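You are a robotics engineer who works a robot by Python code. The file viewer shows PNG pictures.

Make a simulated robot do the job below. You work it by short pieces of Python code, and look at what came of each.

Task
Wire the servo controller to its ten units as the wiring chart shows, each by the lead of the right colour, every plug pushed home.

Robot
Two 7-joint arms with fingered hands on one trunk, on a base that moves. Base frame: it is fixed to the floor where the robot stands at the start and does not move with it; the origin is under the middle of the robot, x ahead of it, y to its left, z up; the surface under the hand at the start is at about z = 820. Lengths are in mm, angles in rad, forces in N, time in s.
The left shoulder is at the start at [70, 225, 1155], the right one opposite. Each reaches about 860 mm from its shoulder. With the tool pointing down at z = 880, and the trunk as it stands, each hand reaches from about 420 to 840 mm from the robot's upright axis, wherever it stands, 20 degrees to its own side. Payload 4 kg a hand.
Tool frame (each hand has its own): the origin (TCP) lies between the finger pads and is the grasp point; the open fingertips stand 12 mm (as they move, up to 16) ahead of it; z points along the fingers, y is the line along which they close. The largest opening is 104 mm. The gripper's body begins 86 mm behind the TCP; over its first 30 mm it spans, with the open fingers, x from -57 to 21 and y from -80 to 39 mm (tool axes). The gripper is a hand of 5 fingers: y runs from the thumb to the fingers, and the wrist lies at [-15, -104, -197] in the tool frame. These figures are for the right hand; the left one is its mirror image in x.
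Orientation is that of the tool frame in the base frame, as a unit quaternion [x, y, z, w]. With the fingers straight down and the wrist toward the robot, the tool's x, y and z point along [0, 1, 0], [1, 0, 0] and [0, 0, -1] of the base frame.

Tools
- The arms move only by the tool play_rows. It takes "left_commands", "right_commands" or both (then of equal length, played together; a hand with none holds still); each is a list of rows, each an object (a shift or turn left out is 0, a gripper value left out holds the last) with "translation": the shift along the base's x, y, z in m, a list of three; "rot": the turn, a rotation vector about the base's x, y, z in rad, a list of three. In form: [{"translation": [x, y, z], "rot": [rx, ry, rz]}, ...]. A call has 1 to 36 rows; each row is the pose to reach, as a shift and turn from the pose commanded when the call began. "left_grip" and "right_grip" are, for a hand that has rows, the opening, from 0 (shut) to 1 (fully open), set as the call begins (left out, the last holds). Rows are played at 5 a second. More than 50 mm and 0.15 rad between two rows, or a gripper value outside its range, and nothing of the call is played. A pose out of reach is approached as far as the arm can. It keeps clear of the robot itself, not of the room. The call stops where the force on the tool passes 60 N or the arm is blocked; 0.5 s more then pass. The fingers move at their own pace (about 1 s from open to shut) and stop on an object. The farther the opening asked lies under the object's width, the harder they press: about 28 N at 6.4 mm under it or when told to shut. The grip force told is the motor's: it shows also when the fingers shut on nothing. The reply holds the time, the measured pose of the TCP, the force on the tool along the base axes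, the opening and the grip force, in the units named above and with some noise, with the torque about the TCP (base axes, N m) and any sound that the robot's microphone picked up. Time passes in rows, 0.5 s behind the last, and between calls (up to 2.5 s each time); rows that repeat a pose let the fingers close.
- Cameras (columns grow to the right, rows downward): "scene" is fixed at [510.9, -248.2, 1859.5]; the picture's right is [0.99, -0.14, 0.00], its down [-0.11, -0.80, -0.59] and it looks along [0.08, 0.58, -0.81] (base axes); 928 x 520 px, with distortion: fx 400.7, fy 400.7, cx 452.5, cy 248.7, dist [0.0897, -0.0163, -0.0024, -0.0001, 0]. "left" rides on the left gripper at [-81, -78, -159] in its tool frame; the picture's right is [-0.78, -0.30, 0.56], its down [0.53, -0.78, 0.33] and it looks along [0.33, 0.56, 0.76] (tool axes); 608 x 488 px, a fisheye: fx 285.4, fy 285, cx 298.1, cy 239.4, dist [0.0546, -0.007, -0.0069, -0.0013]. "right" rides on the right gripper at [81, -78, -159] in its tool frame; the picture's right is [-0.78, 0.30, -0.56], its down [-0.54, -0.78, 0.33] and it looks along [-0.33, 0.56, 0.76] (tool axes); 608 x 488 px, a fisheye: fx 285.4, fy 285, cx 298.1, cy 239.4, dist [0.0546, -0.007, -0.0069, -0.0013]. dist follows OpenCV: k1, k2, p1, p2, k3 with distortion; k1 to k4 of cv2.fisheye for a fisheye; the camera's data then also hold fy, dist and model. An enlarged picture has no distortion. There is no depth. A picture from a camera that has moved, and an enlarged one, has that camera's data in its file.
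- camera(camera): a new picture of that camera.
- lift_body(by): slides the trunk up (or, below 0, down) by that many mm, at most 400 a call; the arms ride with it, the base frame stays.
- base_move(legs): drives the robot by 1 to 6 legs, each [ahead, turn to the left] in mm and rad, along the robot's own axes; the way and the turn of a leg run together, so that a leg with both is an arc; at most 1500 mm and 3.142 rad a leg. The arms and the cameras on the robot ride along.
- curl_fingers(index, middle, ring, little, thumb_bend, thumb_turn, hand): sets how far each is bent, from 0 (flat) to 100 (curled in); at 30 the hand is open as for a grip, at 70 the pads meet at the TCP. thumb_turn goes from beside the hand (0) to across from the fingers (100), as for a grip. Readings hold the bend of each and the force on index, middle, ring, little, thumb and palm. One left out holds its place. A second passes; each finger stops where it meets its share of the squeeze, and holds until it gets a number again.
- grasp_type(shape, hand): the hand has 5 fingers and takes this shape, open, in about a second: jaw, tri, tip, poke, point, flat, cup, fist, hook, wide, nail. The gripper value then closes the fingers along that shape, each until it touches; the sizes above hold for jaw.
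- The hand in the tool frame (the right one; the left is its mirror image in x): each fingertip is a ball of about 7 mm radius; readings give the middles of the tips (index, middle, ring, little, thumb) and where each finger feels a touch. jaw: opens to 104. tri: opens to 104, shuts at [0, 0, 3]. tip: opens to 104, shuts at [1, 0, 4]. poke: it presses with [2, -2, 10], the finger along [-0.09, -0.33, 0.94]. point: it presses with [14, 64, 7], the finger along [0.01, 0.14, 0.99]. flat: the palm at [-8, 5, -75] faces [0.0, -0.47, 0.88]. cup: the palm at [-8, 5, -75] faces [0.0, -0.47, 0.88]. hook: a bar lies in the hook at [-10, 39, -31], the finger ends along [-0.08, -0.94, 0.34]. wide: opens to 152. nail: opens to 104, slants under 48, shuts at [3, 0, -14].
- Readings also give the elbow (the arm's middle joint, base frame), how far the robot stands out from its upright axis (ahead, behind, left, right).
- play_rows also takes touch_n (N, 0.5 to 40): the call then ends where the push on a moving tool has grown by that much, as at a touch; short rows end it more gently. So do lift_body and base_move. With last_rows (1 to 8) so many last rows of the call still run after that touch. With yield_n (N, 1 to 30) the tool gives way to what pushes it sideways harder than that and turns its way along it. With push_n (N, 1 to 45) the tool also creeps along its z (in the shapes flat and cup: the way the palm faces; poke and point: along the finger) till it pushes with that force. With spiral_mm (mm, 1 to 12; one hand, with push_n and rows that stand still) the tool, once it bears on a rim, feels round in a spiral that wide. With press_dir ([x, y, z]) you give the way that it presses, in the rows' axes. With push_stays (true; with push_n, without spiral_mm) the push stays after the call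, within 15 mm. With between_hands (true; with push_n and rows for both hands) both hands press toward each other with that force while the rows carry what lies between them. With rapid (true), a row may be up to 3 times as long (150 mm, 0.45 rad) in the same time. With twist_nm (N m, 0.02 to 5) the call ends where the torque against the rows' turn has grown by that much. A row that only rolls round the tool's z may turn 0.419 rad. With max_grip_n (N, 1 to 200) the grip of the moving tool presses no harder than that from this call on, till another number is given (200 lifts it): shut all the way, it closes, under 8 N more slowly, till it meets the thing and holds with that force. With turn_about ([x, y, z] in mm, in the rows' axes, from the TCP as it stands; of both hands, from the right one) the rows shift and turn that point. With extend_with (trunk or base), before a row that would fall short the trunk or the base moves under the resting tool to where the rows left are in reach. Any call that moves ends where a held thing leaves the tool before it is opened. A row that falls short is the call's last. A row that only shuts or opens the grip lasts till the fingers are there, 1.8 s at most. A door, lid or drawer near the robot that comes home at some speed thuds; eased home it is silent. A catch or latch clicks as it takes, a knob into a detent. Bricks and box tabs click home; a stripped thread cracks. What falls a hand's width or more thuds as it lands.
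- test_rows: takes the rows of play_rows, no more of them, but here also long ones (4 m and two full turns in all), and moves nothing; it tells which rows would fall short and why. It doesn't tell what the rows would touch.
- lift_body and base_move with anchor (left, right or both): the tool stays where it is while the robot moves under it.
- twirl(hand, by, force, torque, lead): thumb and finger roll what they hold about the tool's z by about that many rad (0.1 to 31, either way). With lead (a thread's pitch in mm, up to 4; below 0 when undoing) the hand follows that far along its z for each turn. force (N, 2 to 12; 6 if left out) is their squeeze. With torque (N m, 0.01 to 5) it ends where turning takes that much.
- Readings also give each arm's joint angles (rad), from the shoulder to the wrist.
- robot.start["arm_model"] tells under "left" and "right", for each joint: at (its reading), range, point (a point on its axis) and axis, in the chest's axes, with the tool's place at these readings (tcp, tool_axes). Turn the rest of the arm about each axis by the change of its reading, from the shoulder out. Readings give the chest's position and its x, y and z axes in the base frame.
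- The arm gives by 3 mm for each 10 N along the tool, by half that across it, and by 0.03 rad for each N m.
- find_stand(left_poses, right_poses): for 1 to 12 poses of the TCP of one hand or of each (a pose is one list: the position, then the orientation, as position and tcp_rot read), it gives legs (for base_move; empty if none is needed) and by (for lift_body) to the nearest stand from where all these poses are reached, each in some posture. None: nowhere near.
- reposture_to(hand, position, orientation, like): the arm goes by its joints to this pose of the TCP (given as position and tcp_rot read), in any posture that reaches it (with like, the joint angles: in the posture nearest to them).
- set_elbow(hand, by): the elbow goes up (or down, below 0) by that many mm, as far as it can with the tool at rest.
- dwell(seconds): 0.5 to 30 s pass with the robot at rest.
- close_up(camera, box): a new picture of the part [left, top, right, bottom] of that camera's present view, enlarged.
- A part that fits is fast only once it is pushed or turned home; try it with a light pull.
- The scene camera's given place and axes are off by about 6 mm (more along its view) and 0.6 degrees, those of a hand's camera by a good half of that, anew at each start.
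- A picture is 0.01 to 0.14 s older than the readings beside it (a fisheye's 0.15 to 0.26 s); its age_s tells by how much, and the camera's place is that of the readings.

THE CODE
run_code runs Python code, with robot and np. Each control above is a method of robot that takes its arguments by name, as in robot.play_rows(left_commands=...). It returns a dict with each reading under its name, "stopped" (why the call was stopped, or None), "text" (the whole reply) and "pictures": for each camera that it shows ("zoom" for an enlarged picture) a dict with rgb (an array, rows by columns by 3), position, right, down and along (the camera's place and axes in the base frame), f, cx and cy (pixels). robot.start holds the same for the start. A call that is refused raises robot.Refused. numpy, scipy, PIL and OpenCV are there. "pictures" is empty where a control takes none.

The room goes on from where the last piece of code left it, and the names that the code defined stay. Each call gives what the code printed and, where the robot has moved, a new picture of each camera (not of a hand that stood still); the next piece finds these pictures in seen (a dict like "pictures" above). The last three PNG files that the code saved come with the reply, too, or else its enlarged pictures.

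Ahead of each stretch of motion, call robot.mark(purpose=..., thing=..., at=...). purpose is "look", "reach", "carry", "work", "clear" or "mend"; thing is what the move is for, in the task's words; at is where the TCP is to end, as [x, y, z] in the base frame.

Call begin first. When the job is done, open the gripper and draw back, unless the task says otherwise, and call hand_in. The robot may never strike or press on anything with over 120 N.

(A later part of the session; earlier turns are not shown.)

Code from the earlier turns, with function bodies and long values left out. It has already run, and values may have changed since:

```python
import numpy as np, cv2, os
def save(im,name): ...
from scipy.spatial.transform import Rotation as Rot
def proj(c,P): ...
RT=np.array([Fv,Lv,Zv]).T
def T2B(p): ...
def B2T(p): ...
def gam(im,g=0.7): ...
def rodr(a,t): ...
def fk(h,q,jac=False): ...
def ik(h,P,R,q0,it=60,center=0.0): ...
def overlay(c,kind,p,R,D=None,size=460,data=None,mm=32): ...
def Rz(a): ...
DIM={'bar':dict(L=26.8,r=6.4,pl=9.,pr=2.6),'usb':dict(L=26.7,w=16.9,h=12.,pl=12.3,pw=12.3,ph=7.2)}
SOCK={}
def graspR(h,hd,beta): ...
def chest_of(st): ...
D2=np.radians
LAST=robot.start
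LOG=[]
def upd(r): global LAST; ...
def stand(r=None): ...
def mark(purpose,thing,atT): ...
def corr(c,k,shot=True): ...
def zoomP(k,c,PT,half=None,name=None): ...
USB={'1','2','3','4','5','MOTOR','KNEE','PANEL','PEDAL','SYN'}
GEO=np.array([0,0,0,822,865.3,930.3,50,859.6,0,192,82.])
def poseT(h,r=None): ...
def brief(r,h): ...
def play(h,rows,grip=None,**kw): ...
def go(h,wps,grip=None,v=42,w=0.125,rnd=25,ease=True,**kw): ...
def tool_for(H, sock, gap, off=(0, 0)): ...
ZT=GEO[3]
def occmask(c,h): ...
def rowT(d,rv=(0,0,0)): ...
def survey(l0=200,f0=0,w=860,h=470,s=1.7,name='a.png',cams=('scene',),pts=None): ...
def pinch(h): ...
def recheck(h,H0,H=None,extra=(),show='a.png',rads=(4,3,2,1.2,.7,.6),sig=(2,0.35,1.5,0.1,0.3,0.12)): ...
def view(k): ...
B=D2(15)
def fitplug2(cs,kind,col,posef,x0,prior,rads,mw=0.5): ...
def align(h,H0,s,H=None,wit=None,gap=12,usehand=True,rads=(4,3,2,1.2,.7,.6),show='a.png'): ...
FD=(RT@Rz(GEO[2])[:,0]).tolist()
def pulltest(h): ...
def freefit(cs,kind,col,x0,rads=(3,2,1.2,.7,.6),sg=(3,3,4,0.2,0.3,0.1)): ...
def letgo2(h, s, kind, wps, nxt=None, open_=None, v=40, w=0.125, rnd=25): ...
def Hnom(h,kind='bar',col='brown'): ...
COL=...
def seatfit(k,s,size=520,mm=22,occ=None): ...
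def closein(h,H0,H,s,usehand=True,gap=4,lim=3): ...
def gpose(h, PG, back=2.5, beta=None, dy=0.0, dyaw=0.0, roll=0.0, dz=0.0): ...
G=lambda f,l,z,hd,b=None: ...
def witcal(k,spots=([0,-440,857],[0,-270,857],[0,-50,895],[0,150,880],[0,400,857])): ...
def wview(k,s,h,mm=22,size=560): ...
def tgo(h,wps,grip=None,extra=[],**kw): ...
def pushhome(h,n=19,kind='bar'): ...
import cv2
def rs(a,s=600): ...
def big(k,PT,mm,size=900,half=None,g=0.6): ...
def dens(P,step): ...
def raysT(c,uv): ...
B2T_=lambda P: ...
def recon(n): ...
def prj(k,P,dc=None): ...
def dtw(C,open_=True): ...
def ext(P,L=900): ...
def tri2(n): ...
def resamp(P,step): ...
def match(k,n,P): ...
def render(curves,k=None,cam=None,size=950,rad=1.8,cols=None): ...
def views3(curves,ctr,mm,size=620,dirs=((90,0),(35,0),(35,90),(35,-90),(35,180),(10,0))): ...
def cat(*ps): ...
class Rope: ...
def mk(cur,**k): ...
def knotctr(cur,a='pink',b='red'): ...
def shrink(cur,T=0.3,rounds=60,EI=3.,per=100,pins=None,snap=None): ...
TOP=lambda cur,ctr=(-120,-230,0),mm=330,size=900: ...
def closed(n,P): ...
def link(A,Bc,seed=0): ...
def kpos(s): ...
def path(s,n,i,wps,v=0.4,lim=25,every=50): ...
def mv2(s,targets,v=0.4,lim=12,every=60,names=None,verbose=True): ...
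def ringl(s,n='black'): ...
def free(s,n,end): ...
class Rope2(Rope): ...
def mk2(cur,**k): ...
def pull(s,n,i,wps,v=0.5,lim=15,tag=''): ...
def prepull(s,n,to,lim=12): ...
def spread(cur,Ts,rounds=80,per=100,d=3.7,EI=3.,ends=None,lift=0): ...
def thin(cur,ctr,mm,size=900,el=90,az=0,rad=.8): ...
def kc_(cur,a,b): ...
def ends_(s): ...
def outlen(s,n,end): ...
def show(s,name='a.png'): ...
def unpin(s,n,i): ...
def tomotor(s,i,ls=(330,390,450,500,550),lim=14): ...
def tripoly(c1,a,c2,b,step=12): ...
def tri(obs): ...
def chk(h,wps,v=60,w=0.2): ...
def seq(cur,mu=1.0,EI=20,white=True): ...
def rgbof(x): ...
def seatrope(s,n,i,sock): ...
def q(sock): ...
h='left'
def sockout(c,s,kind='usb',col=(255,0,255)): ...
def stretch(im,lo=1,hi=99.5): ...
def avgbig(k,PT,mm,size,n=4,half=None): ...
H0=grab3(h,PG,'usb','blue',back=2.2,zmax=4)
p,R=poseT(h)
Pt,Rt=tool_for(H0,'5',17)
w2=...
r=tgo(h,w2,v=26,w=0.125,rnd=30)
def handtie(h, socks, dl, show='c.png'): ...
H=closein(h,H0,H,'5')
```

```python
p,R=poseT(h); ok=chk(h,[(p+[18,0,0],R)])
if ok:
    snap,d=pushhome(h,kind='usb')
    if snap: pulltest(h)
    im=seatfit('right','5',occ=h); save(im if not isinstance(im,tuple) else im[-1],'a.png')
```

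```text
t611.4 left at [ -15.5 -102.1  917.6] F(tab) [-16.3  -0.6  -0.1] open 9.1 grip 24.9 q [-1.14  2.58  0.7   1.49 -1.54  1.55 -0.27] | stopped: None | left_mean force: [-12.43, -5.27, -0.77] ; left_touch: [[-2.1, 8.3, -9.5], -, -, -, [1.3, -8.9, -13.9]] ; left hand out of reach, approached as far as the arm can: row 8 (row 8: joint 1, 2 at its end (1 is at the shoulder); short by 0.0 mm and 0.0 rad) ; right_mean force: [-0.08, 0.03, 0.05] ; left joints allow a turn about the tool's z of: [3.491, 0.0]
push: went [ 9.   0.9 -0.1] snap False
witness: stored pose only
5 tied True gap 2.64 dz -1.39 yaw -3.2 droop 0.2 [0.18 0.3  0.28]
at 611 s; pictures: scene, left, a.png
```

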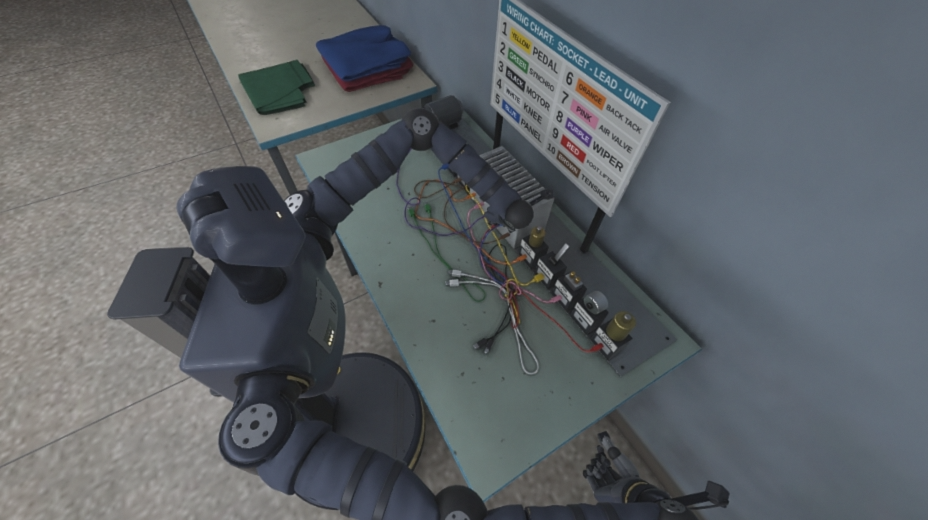

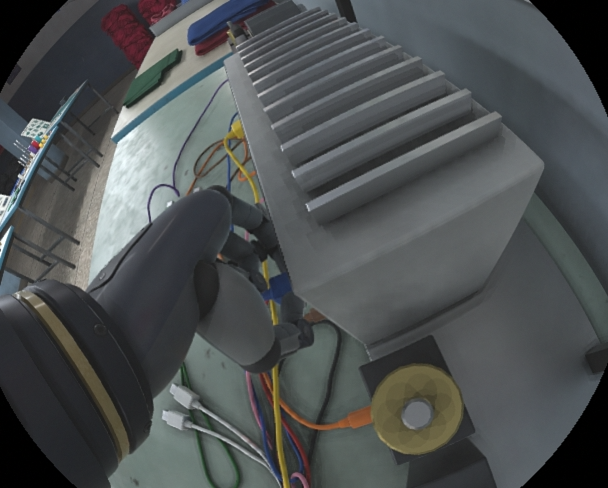

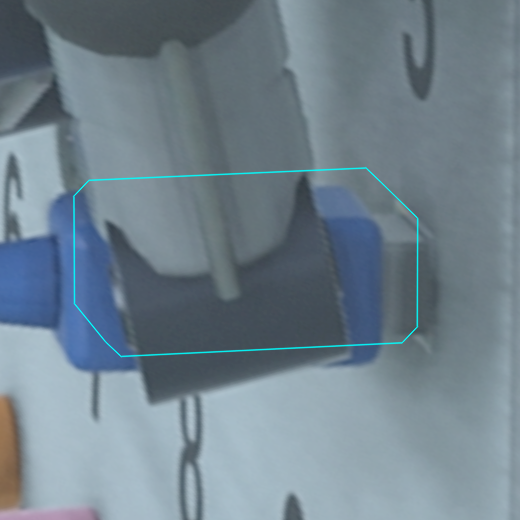

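```python
print([k for k in LAST if 'elbow' in k], B2T(LAST[[k for k in LAST if 'elbow' in k and 'left' in k][0]]).round())
print([np.round(j['range'],2).tolist() for j in robot.start['arm_model']['left']['joints']] if 'joints' in robot.start['arm_model']['left'] else robot.start['arm_model']['left'].keys())
mark('mend','blue plug into 5',poseT(h)[0]+[4,0,0])
r=upd(robot.set_elbow(hand=h,by=-60)); brief(r,h); print(B2T(LAST[[k for k in LAST if 'elbow' in k and 'left' in k][0]]).round())
save(wview('right','5',h)['rgb'],'a.png')
```

```text
['left_elbow', 'right_elbow'] [-213.   23. 1256.]
dict_keys(['at', 'range', 'point', 'axis', 'slides', 'tcp', 'tool_axes'])
t611.9 left at [ -14.3 -102.2  916.7] F(tab) [-11.9  -1.5  -0.8] open 9.0 grip 25.2 q [-1.17  2.56  0.74  1.48 -1.57  1.57 -0.26] | stopped: None | left_touch: [[-0.2, 8.1, -9.6], -, -, -, [0.8, -9.7, -11.9]] ; left hand out of reach, approached as far as the arm can: row 1
[-210.   29. 1255.]
witness: stored pose only
at 612 s; pictures: scene, a.png
```

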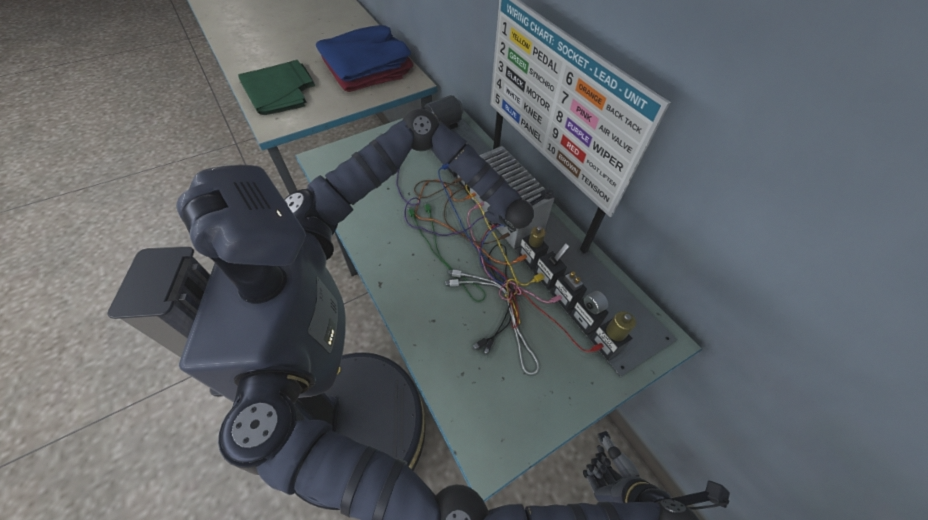

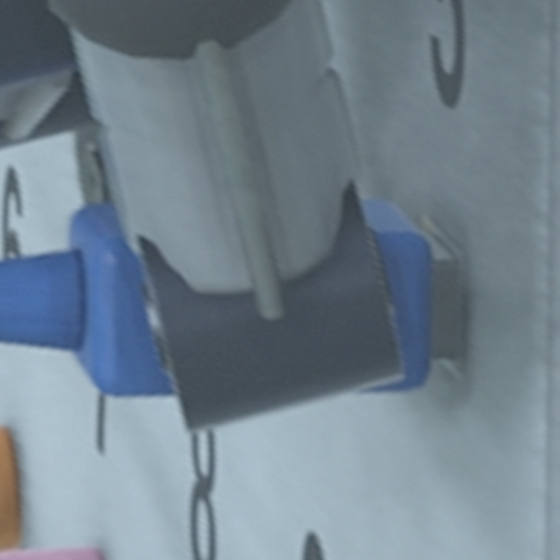

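```python
M=robot.start['arm_model']['left']
q=np.array(LAST['left_joint angles']); cp,cR=chest_of(stand())
def selfmotion(q,sgn,n=14,st=0.08):
    q=q.copy(); P0,R0,_=fk(h,q); prev=None
    for i in range(n):
        P,R,J,ps=fk(h,q,True); J=J*np.r_[1,1,1,300,300,300][:,None]; v=np.linalg.svd(J)[2][-1]
        v=v*(sgn*np.sign(v[0]) if prev is None else np.sign(v@prev)); prev=v; q=q+st*v
        for _ in range(3):
            P,R,J,ps=fk(h,q,True); q=q+np.linalg.pinv(J)@np.r_[P0-P,Rot.from_matrix(R0@R.T).as_rotvec()]
        if i%2: print(q.round(2),(cR@ps[3]+cp).round())
selfmotion(q,1,24); print(); selfmotion(q,-1,6)
P0,R0,_=fk(h,q)
for dz in (20,40,60):
    q1,e=ik(h,P0-[0,0,dz],R0,q)[:2]; print(dz,q1.round(2),e)
p,R=poseT(h)
for d in (2,4,6,10): print(d,robot.test_rows(left_commands=[rowT([d,0,0])])['text'][:200].split('\n')[0])
```

```text
[-1.12  2.61  0.64  1.49 -1.5   1.5  -0.27] [-218.   14. 1269.]
[-1.07  2.67  0.54  1.49 -1.43  1.43 -0.28] [-223.   -0. 1283.]
[-1.04  2.73  0.44  1.49 -1.35  1.36 -0.29] [-229.  -16. 1296.]
[-1.01  2.8   0.35  1.49 -1.27  1.28 -0.31] [-235.  -34. 1306.]
[-0.99  2.86  0.26  1.49 -1.18  1.21 -0.34] [-242.  -52. 1315.]
[-0.97  2.93  0.18  1.49 -1.09  1.15 -0.37] [-250.  -71. 1322.]
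[-0.96  3.    0.1   1.49 -1.    1.08 -0.41] [-258.  -90. 1327.]
[-0.96  3.06  0.02  1.49 -0.9   1.03 -0.46] [-266. -108. 1329.]
[-0.96  3.13 -0.05  1.49 -0.8   0.97 -0.51] [-274. -127. 1329.]
[-0.96  3.19 -0.13  1.49 -0.7   0.93 -0.57] [-283. -144. 1327.]
[-0.97  3.25 -0.2   1.49 -0.59  0.89 -0.64] [-290. -161. 1324.]
[-0.99  3.31 -0.27  1.49 -0.48  0.86 -0.71] [-298. -176. 1319.]

[-1.22  2.52  0.84  1.48 -1.64  1.64 -0.27] [-211.   38. 1238.]
[-1.28  2.48  0.95  1.48 -1.71  1.7  -0.27] [-208.   48. 1222.]
[-1.35  2.45  1.06  1.48 -1.78  1.76 -0.29] [-207.   55. 1205.]
20 [-1.13  2.55  0.68  1.48 -1.55  1.5  -0.24] 48.05273821992982
40 [-1.13  2.55  0.65  1.47 -1.55  1.46 -0.22] 73.49144053312696
60 [-1.13  2.55  0.62  1.46 -1.54  1.41 -0.2 ] 100.4596430985019
2 every row is in reach
4 left hand would fall short: row 1 (row 1: joint 1, 2 at its end (1 is at the shoulder); short by 5.0 mm and 0.0 rad; another posture of the arm reaches the last pose; with extend_with the robot looks 
6 left hand would fall short: row 1 (row 1: joint 1, 2 at its end (1 is at the shoulder); short by 7.0 mm and 0.0 rad; another posture of the arm reaches the last pose; with extend_with the robot looks 
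10 left hand would fall short: row 1 (row 1: joint 1, 2 at its end (1 is at the shoulder); short by 11.0 mm and 0.0 rad; another posture of the arm reaches the last pose; with extend_with the robot looks
at 612 s; pictures: scene
```

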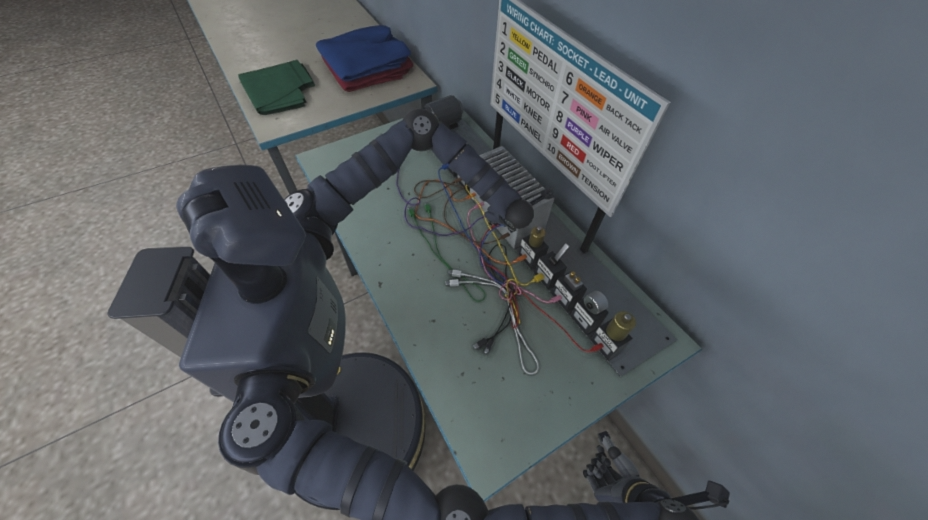

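```python
p,R=poseT(h); piv=p+R@pinch(h)
def lean(db,d):
    Q=rodr([0,1,0],-D2(db)); R2=Q@R; return piv+[d,0,0]-R2@pinch(h),R2
print(lean(4,0)[1][:,2].round(3),R[:,2].round(3))
for db in (2,4,6):
    print(db,[ (d,chk(h,[lean(db,d)])) for d in (6,10,14)])
for dz in (-10,-20,-40):
    q1,e=ik(h,P0-[0,0,dz],R0,q)[:2]; print(dz,q1.round(2),e)
```

```text
[ 0.3   -0.001 -0.954] [ 0.233 -0.001 -0.973]
1 left hand would fall short: row 1 (row 1: joint 1, 2 at its end (1 is at the shoulder); short by 11.0 mm and 0.035 rad; another posture of the arm reaches the last pose; with extend_with the robot looks for a place from which the rows are in reach)
1 left hand would fall short: row 1 (row 1: joint 1, 2 at its end (1 is at the shoulder); short by 15.0 mm and 0.035 rad; another posture of the arm reaches the last pose; with extend_with the robot looks for a place from which the rows are in reach)
2 [(6, True), (10, False), (14, False)]
1 left hand would fall short: row 1 (row 1: joint 1, 2 at its end (1 is at the shoulder); short by 9.0 mm and 0.035 rad; another posture of the arm reaches the last pose; with extend_with the robot looks for a place from which the rows are in reach)
4 [(6, True), (10, True), (14, False)]
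1 left hand would fall short: row 1 (row 1: joint 1, 2 at its end (1 is at the shoulder); short by 9.0 mm and 0.052 rad; another posture of the arm reaches the last pose; with extend_with the robot looks for a place from which the rows are in reach)
6 [(6, True), (10, True), (14, False)]
-10 [-1.13  2.55  0.74  1.49 -1.56  1.58 -0.27] 13.271865212205078
-20 [-1.13  2.55  0.76  1.49 -1.57  1.61 -0.29] 2.688496062178743
-40 [-1.09  2.55  0.76  1.5  -1.55  1.63 -0.31] 0.41070305452826045
at 612 s; pictures: scene
```

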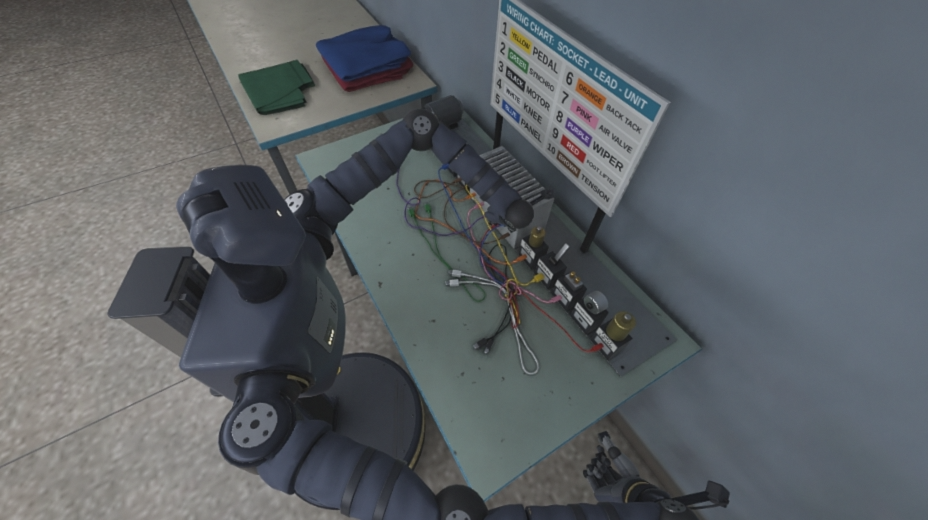

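```python
mark('work','blue plug into 5',p+[4,0,0])
def rowto(ps,p=None,R=None):
    if p is None: p,R=poseT(h)
    return dict(translation=(RT@(ps[0]-p)/1000).round(6).tolist(),rot=(RT@Rot.from_matrix(ps[1]@R.T).as_rotvec()).round(6).tolist())
rows=[rowto(lean(a,d)) for a,d in ((1.2,0),(2.6,0),(4,0.5),(4.5,1))]+[rowto(lean(4.5,1.5))]*5
p0=poseT(h)[0]; r=play(h,rows,push_n=19,press_dir=FD); print(poseT(h)[0]-p0); snap='snap' in r['text'] or 'click' in r['text']
if snap: pulltest(h)
im=seatfit('right','5',occ=h); save(im,'a.png')
```

```text
t614.0 left at [  -7.6 -102.6  917.7] F(tab) [-17.4  -2.9   0.1] open 9.1 grip 24.9 q [-1.16  2.56  0.72  1.51 -1.62  1.54 -0.19] | stopped: None | left_mean force: [-14.65, -7.67, -0.92] ; left_touch: [[0.0, 8.0, -8.2], -, -, -, [3.1, -9.2, -11.0]] ; right_mean force: [0.18, -0.25, 0.2] ; left joints allow a turn about the tool's z of: [3.491, 0.0] ; heard: snap
[ 6.757 -0.384  1.   ]
t615.4 left at [  -9.5 -104.3  917.6] F(tab) [ 3.5 -1.8  0.2] open 9.1 grip 24.7 q [-1.14  2.56  0.72  1.55 -1.62  1.54 -0.17] | stopped: None | left_mean force: [1.33, -1.85, 0.2] ; left_touch: [[-0.2, 7.1, -7.2], -, -, -, [0.7, -10.2, -11.2]] ; right_mean force: [-0.2, 0.02, 0.12] ; left joints allow a turn about the tool's z of: [3.491, -0.175]
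pull: went [-1.9 -1.7 -0.1]
witness: stored pose only
5 tied True gap 1.66 dz 0.37 yaw -0.9 droop -0.6 [0.17 0.3  0.2 ]
at 615 s; pictures: scene, left, a.png
```

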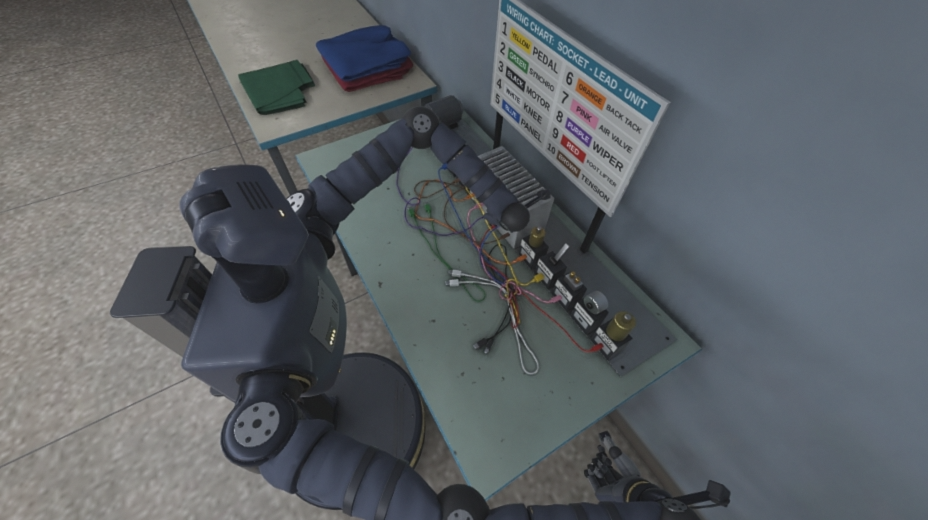

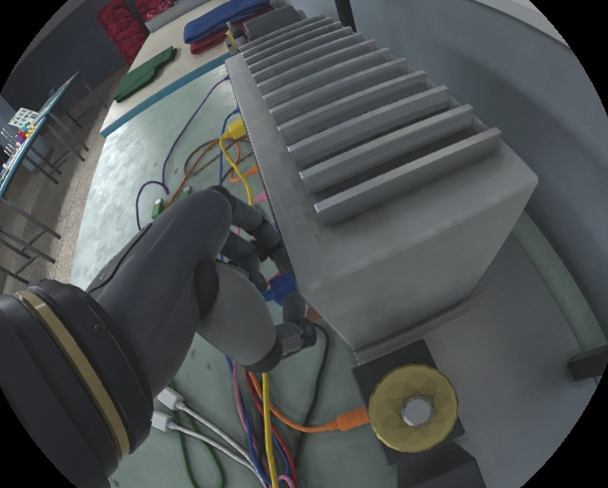

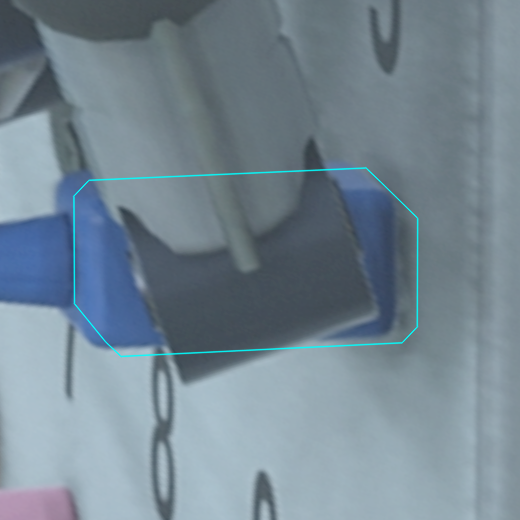

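```python
ims=[]
for s_ in ('5','1','PEDAL'):
    c=avgbig('right',SOCK[s_]+[-5,0,0],14,600,half=10); ims.append(c['rgb'])
save(np.hstack(ims),'a.png')
ims=[seatfit('right',s_) for s_ in ('1','PEDAL','10')]; save(np.hstack(ims),'b.png')
```

```text
witness: stored pose only
1 tied True gap -0.56 dz -0.81 yaw 0.4 droop 2.9 [0.35 0.3  0.21]
witness: stored pose only
PEDAL tied True gap 1.51 dz 0.60 yaw -0.6 droop 0.5 [0.13 0.29 0.16]
witness: stored pose only
10 tied True gap 1.50 dz 0.24 yaw 0.9 droop 1.7 [0.17 0.3  0.14]
at 615 s; pictures: a.png, b.png
```

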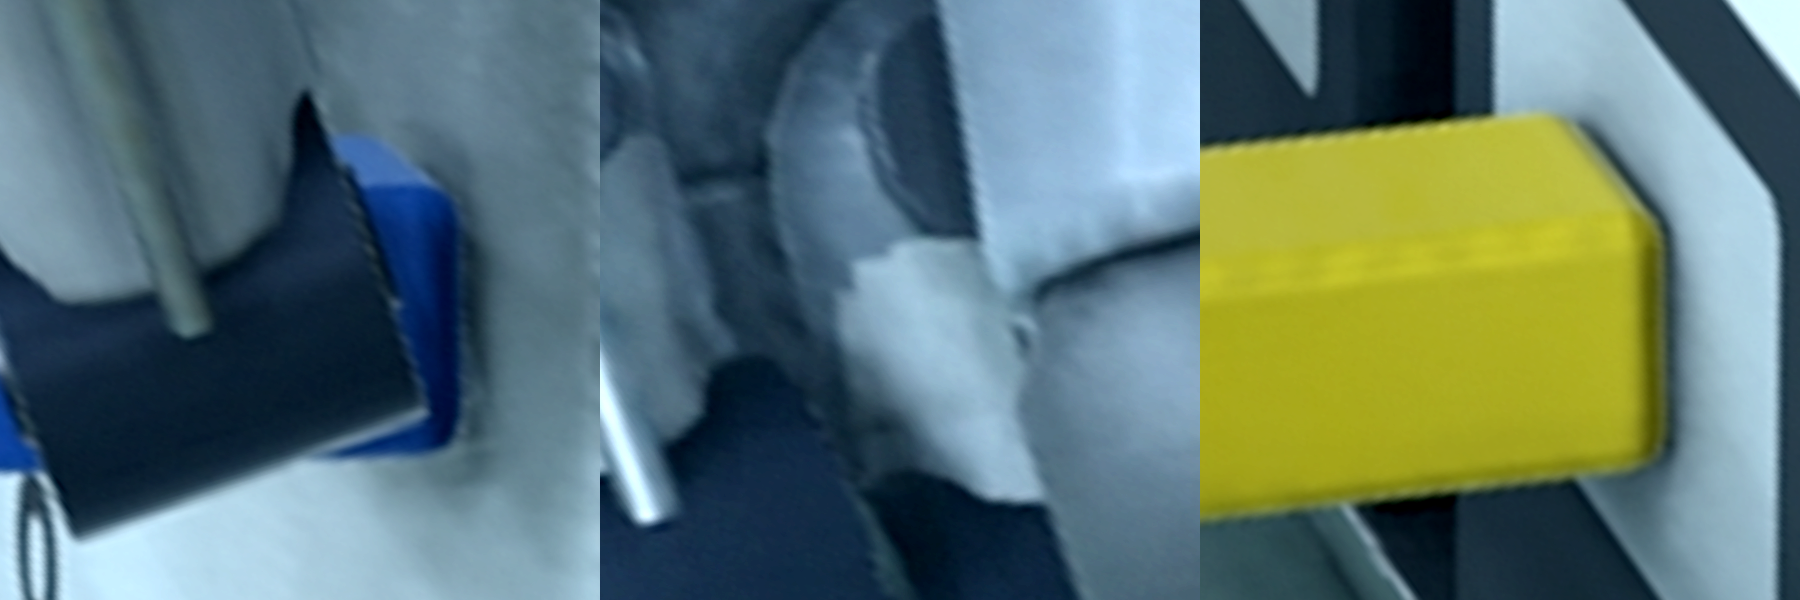

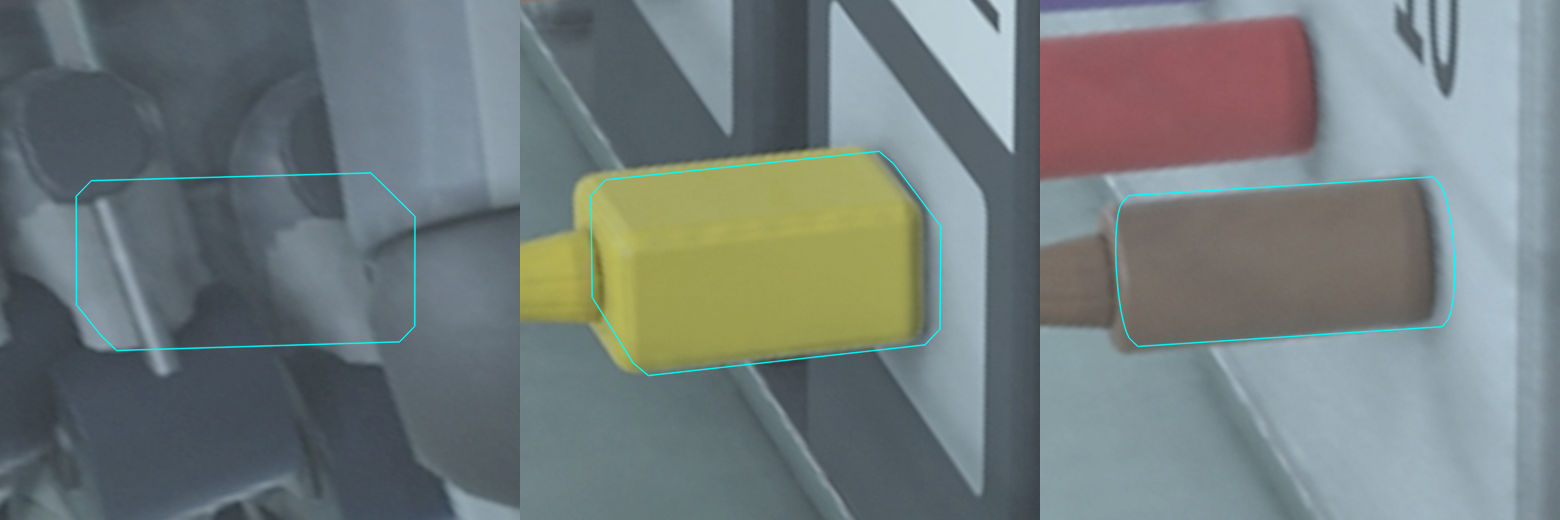

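```python
cS=corr(zoomP('scene',view('scene'),[-215,-138,ZT+6],30),'scene'); cR_=corr(zoomP('right',view('right'),[-215,-138,ZT+6],28),'right')
XW1,i1=freefit([cS,cR_],'usb','white',[-204,-124,ZT+8,D2(140),0,0],sg=(4,4,3,0.2,0.2,0.2))
XW2,i2=freefit([cS,cR_],'usb','white',[-227,-150,ZT+7,D2(153),0,0],sg=(4,4,3,0.2,0.2,0.2))
save(np.vstack([np.hstack(i1),np.hstack(i2)]),'a.png')
Zs=survey(l0=-40,f0=-120,w=220,h=180,s=4.5,name='b.png')
print([ (l.get('left_opening'),l['left_fingertips'][0],l['left_fingertips'][4]) for l in LOG if l.get('left_shape')=='nail' and l.get('left_opening',0)>30][:40:3])
print([ (l.get('right_opening'),l['right_fingertips'][0],l['right_fingertips'][4]) for l in LOG if l.get('right_shape')=='nail' and l.get('right_opening',0)>30][:40:3])
```

```text
[-205.3 -129.2  830. ] [139.    0.4  -4. ] sd [0.1 0.1 0.1] [0.4 0.4 1.1]
[-227.5 -151.9  826. ] [154.2   1.4  -2.5] sd [0.1 0.1 0.1] [0.4 0.4 0.5]
[(101.4, [-0.1, 56.3, 3.3], [0.0, -59.3, 2.6]), (101.9, [-0.2, 59.0, 2.1], [0.3, -59.7, 2.8]), (101.9, [-0.2, 59.0, 2.1], [0.3, -59.7, 2.8]), (98.2, [-0.1, 57.6, 1.8], [0.1, -60.4, 1.8])]
[(93.4, [0.0, 57.1, 3.2], [0.4, -55.4, 3.8])]
at 615 s; pictures: a.png, b.png
```

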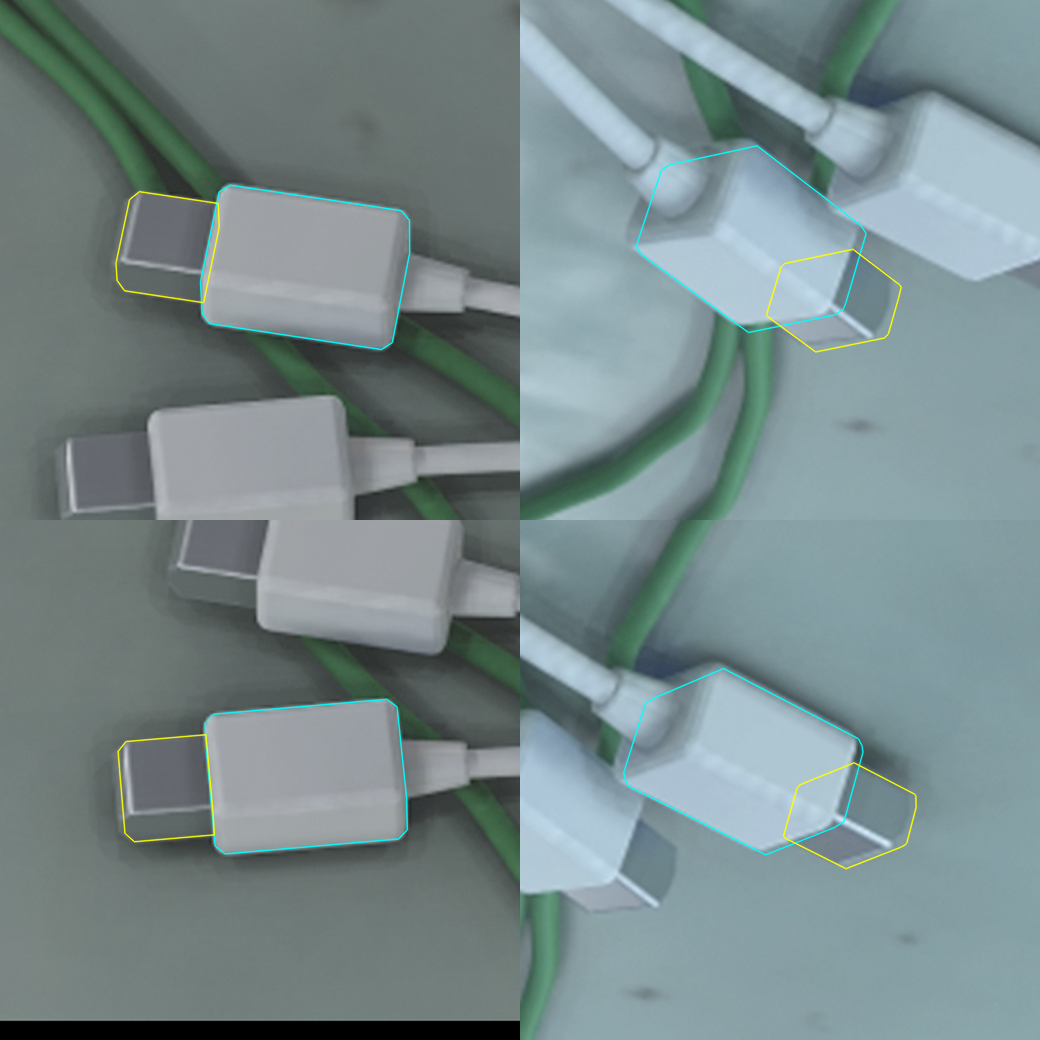

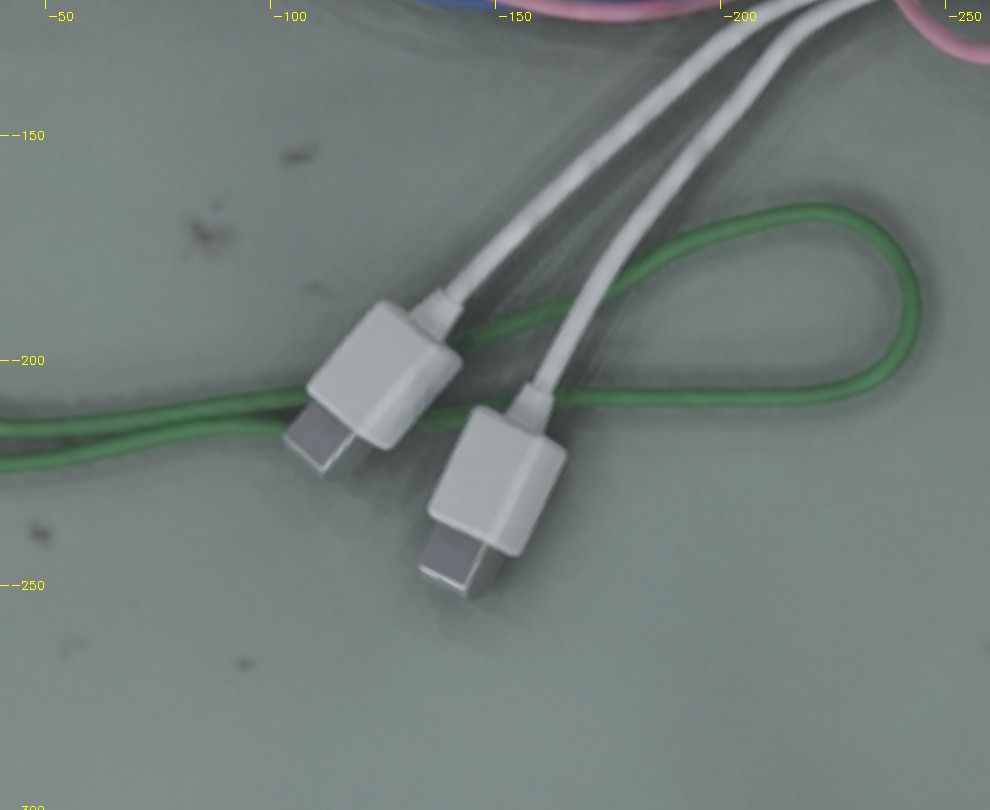

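```python
print([l['left_fingertips'] for l in LOG if l.get('left_shape')=='nail' and l.get('left_opening',0)>30][:1])
print(sorted([(l['left_opening'],l['left_fingertips'][0],l['left_fingertips'][4]) for l in LOG if l.get('left_shape')=='nail' and 26<l.get('left_opening',0)<95]))
hd=XW2[3]; dv=np.array([np.cos(hd),np.sin(hd),0]); rv=np.array([np.sin(hd),-np.cos(hd),0]); Rg=graspR(h,hd,B)
thT=np.r_[XW2[:2],ZT+10.5]-2*dv+16*rv
def thumbat(P,tip=(0,-35,2)): return P-Rg@np.array(tip,float),Rg
p,R=poseT(h)
w1=[(p+[-30,0,45],R),G(-140,-120,ZT+150,35),G(-210,-150,ZT+110,105),(thumbat(thT+[0,0,60])[0],graspR(h,hd-0.1,B)),thumbat(thT+[0,0,22])]
PGn=np.r_[XW2[:3]-24*rv,hd]; tgt,_=gpose(h,PGn,back=3)
Pt,Rt=tool_for(Hnom(h,'usb','white'),'4',17)
w2=[thumbat(thT),thumbat(thT-24*rv),(tgt,Rg),(tgt+[0,0,45],Rg),G(-190,-120,ZT+110,90),G(-120,-60,ZT+125,25),(Pt,Rt),(Pt+[50,0,0],Rt)]
print(chk(h,w1),chk(h,w1+w2))
```

```text
[[[-0.1, 56.3, 3.3], [9.7, -4.1, -42.8], [24.9, -7.1, -49.8], [36.7, -9.2, -56.1], [0.0, -59.3, 2.6]]]
[(33.2, [-2.0, 24.6, -13.0], [-1.0, -25.0, -14.7])]
True True
at 615 s; pictures: scene
```

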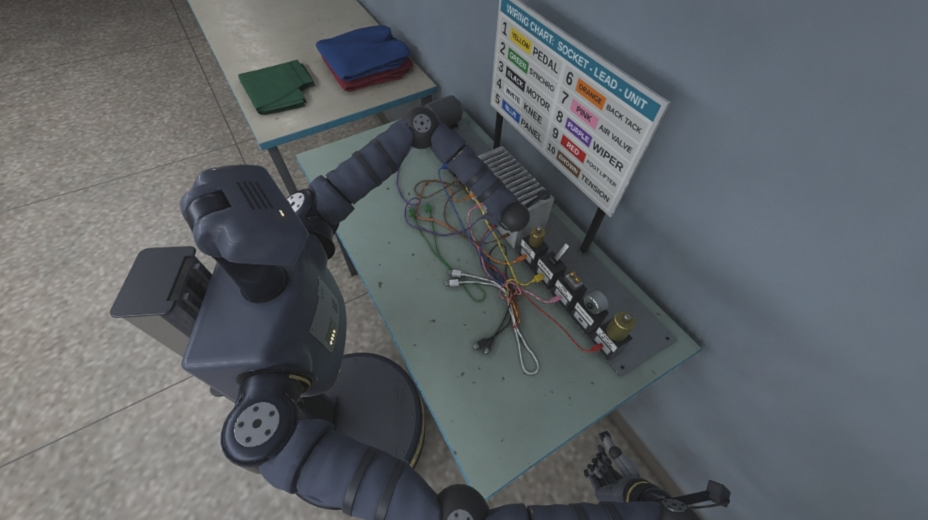

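```python
TT=(0,-59.3,2.6)
w1=[G(-140,-125,ZT+150,35),G(-225,-180,ZT+115,105),(thumbat(thT+[0,0,62],TT)[0],graspR(h,hd-0.1,B)),thumbat(thT+[0,0,22],TT)]
w2[:2]=[thumbat(thT,TT),thumbat(thT-24*rv,TT)]
ok=chk(h,[(p+[-30,0,45],R)]+w1+w2); print(ok)
if ok:
    letgo2(h,'5','usb',None,open_=24)
    mark('reach','white plug',thumbat(thT,TT)[0])
    r=go(h,w1,grip=1.0,v=40,rnd=60); print(r['left_fingertips'])
    cH=corr(zoomP(h,view(h),[-215,-138,ZT+10],60),h); save(gam(cH['rgb']),'a.png')
    witcal('right'); save(seatfit('right','5'),'b.png')
```

```text
32 left hand would fall short: row 7, 8 (row 7: joint 1, 2 at its end (1 is at the shoulder); short by 10.0 mm and 0.105 rad; another posture of the arm reaches the last pose; with extend_with the robot looks for a place from which the rows are in reach)
False
at 615 s; pictures: scene
```

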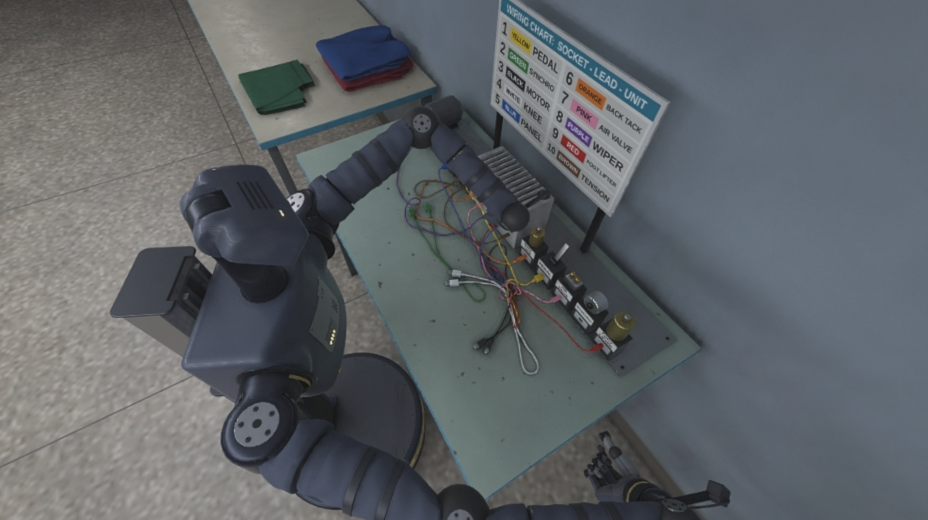

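```python
w1=[G(-150,-100,ZT+155,40),G(-235,-140,ZT+120,110),(thumbat(thT+[0,0,62],TT)[0],graspR(h,hd-0.05,B)),thumbat(thT+[0,0,22],TT)]
ok=chk(h,[(p+[-30,0,45],R)]+w1+w2) and chk(h,[(p+[-30,0,45],R)]+w1,v=40,w=0.125); print(ok)
if ok:
    letgo2(h,'5','usb',None,open_=24)
    mark('reach','white plug',thumbat(thT,TT)[0])
    r=tgo(h,w1,grip=1.0,v=40,rnd=50); print(LAST['left_fingertips'])
    cH=corr(zoomP(h,view(h),[-215,-138,ZT+10],60),h); save(gam(cH['rgb']),'a.png')
    witcal('right'); save(seatfit('right','5'),'b.png')
```

```text
True
t617.9 left at [ -42.4 -101.8  960.3] F(tab) [ 0.7 -0.1 -0.6] open 24.9 grip 0.0 q [-1.02  2.52  0.73  1.69 -1.58  1.63 -0.13] | stopped: None | left joints allow a turn about the tool's z of: [3.491, -3.491]
t623.2 left at [-245.5 -191.2  855.6] F(tab) [-0.6  0.4  0.6] open 98.8 grip 0.1 q [-1.15  2.33  0.61  1.84 -0.47  0.76  1.84] | stopped: None | left joints allow a turn about the tool's z of: [0.349, -0.698]
[[-0.5, 58.6, 1.3], [8.1, -3.5, -47.0], [25.1, -6.5, -55.9], [36.7, -7.8, -62.3], [-0.3, -59.9, 2.4]]
right [-1.654 -0.04  -0.882 -0.002 -0.002 -0.001] [('SYN', 0.04), ('2', 0.06), ('3', 0.06), ('KNEE', 0.58), ('4', 0.62), ('2', 0.07), ('3', 0.32), ('KNEE', 0.39), ('4', 0.69), ('MOTOR', 0.26), ('2', 0.04), ('3', 0.03), ('KNEE', 0.47), ('4', 0.96), ('MOTOR', 0.24)]
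witness: 3 sockets, shift 0.15
5 tied True gap 0.15 dz -0.12 yaw -3.2 droop 0.6 [0.13 0.3  0.12]
at 623 s; pictures: scene, left, a.png, b.png
```

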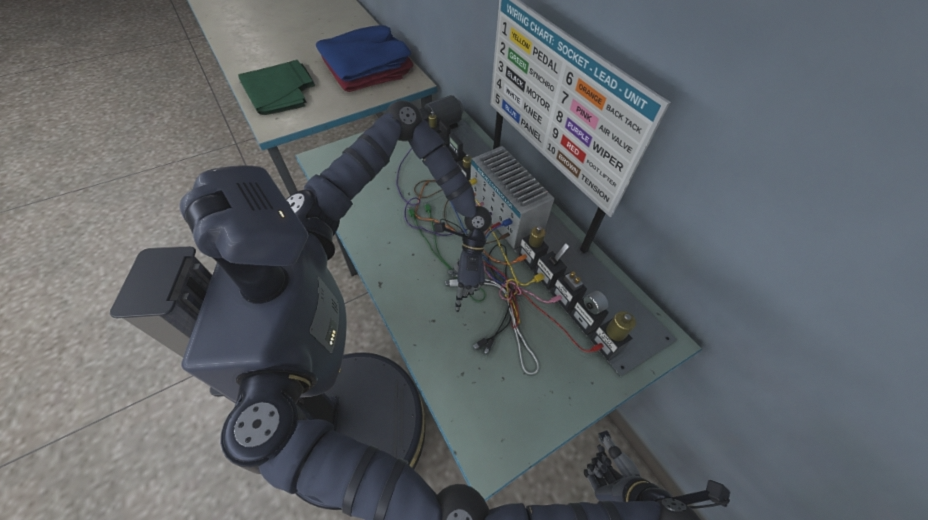

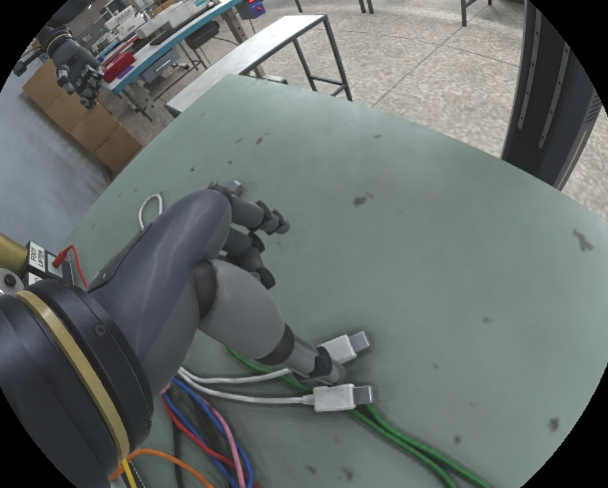

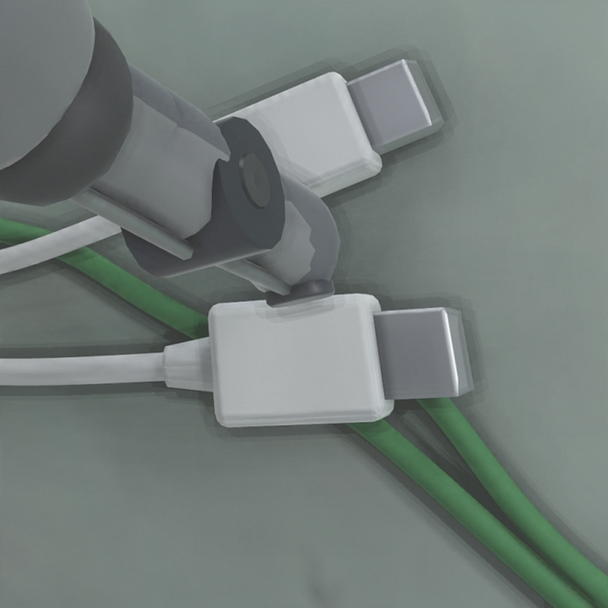

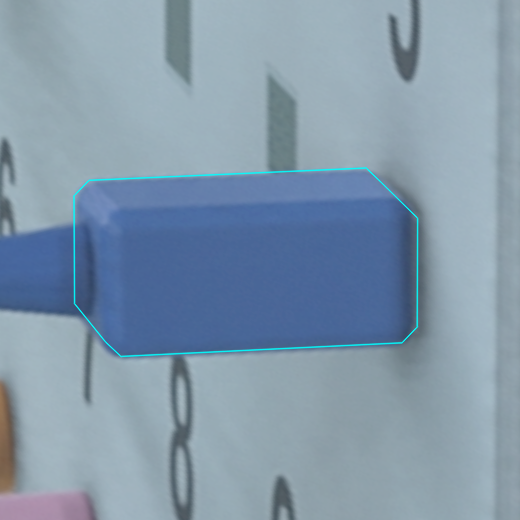

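```python
cH=corr(zoomP(h,view(h),[-215,-138,ZT+10],60),h)
Y1,i1=freefit([cH],'usb','white',XW1,sg=(3,3,0.5,0.05,0.03,0.05))
p,R=poseT(h); tp=np.array(LAST['left_fingertips'][4]); th=p+R@tp; print('thumb',th.round(1),'plan',thT.round(1),'W1 shift',(Y1[:3]-XW1[:3]).round(1))
im=gam(cH['rgb']).copy()
for dz in (0,-11,-22):
    u=proj(cH,T2B(th+[0,0,dz])); rr=7*cH['f']/np.linalg.norm(T2B(th+[0,0,dz])-cH['position']); cv2.circle(im,tuple(u.round().astype(int)),int(rr),(255,0,0),1)
a=big('right',th+[0,0,-8],40,608,half=24)
save(np.hstack([im,a['rgb'],rs(i1[0],608)]),'a.png')
```

```text
[-206.7 -127.4  828.4] [139.2  -0.5  -0. ] sd [0.1 0.1 0.3] [0.2 1.  0.9]
thumb [-219.8 -135.8  852.9] plan [-218.7 -138.4  829.1] W1 shift [-1.4  1.8 -1.7]
at 623 s; pictures: a.png
```

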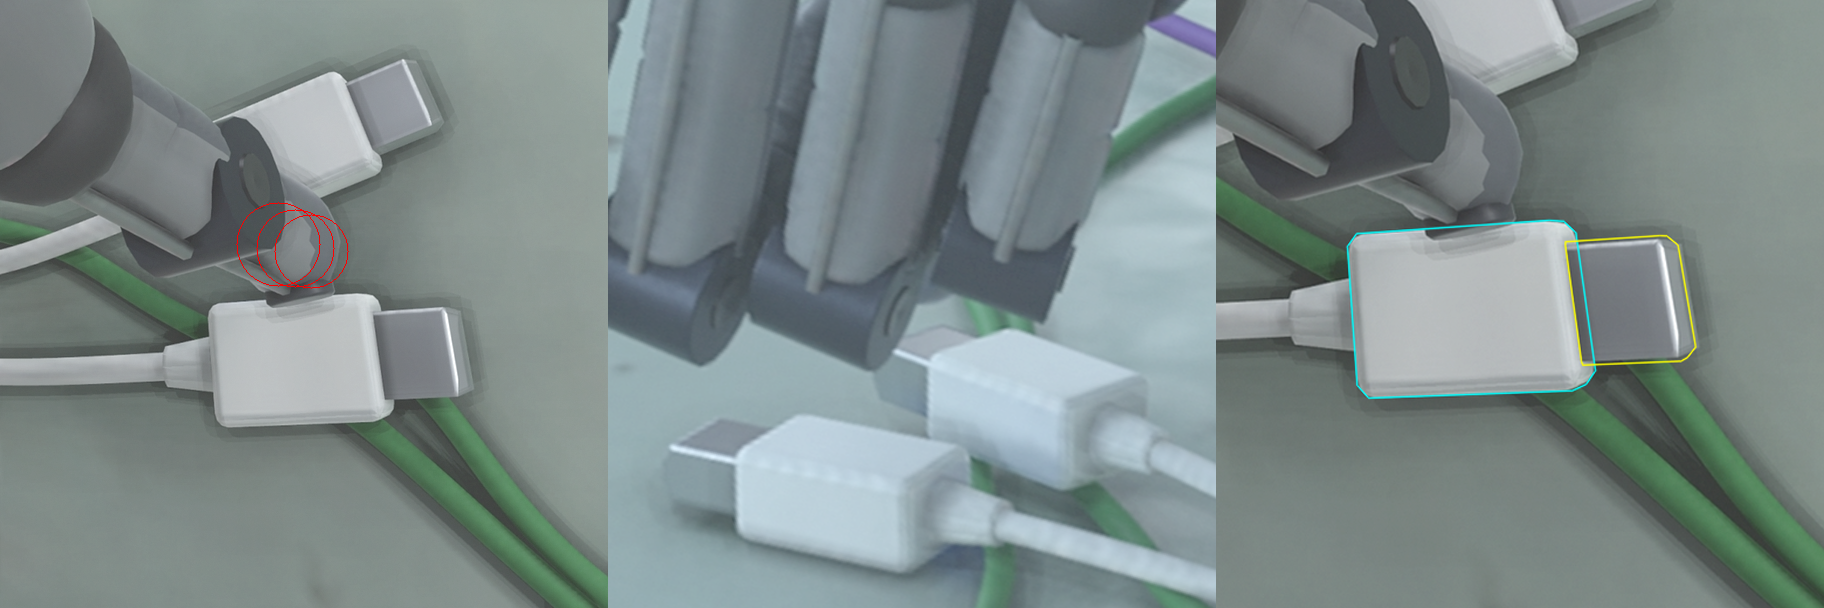

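```python
TT=tuple(tp); t0=np.r_[th[:2],ZT+10.5]-3*rv
wps=[thumbat(t0+[0,0,14],TT),thumbat(t0,TT),thumbat(t0-25*rv,TT),thumbat(t0-23*rv+[0,0,16],TT)]
mark('work','ease the white plug away from its neighbour',wps[2][0])
r=tgo(h,wps,v=4.5,rnd=2,ease=False,touch_n=3.5)
cH=corr(zoomP(h,view(h),[-228,-160,ZT+10],75),h); save(gam(cH['rgb']),'a.png')
Zs=survey(l0=-60,f0=-140,w=200,h=170,s=4,name='b.png')
```

```text
t626.5 left at [-255.3 -215.   847.4] F(tab) [ 0.3 -0.2 -0.5] open 98.8 grip 0.2 q [-1.11  2.47  0.51  1.85 -0.27  0.64  1.71] | stopped: None | left joints allow a turn about the tool's z of: [0.175, -0.524]
at 627 s; pictures: scene, left, a.png, b.png
```

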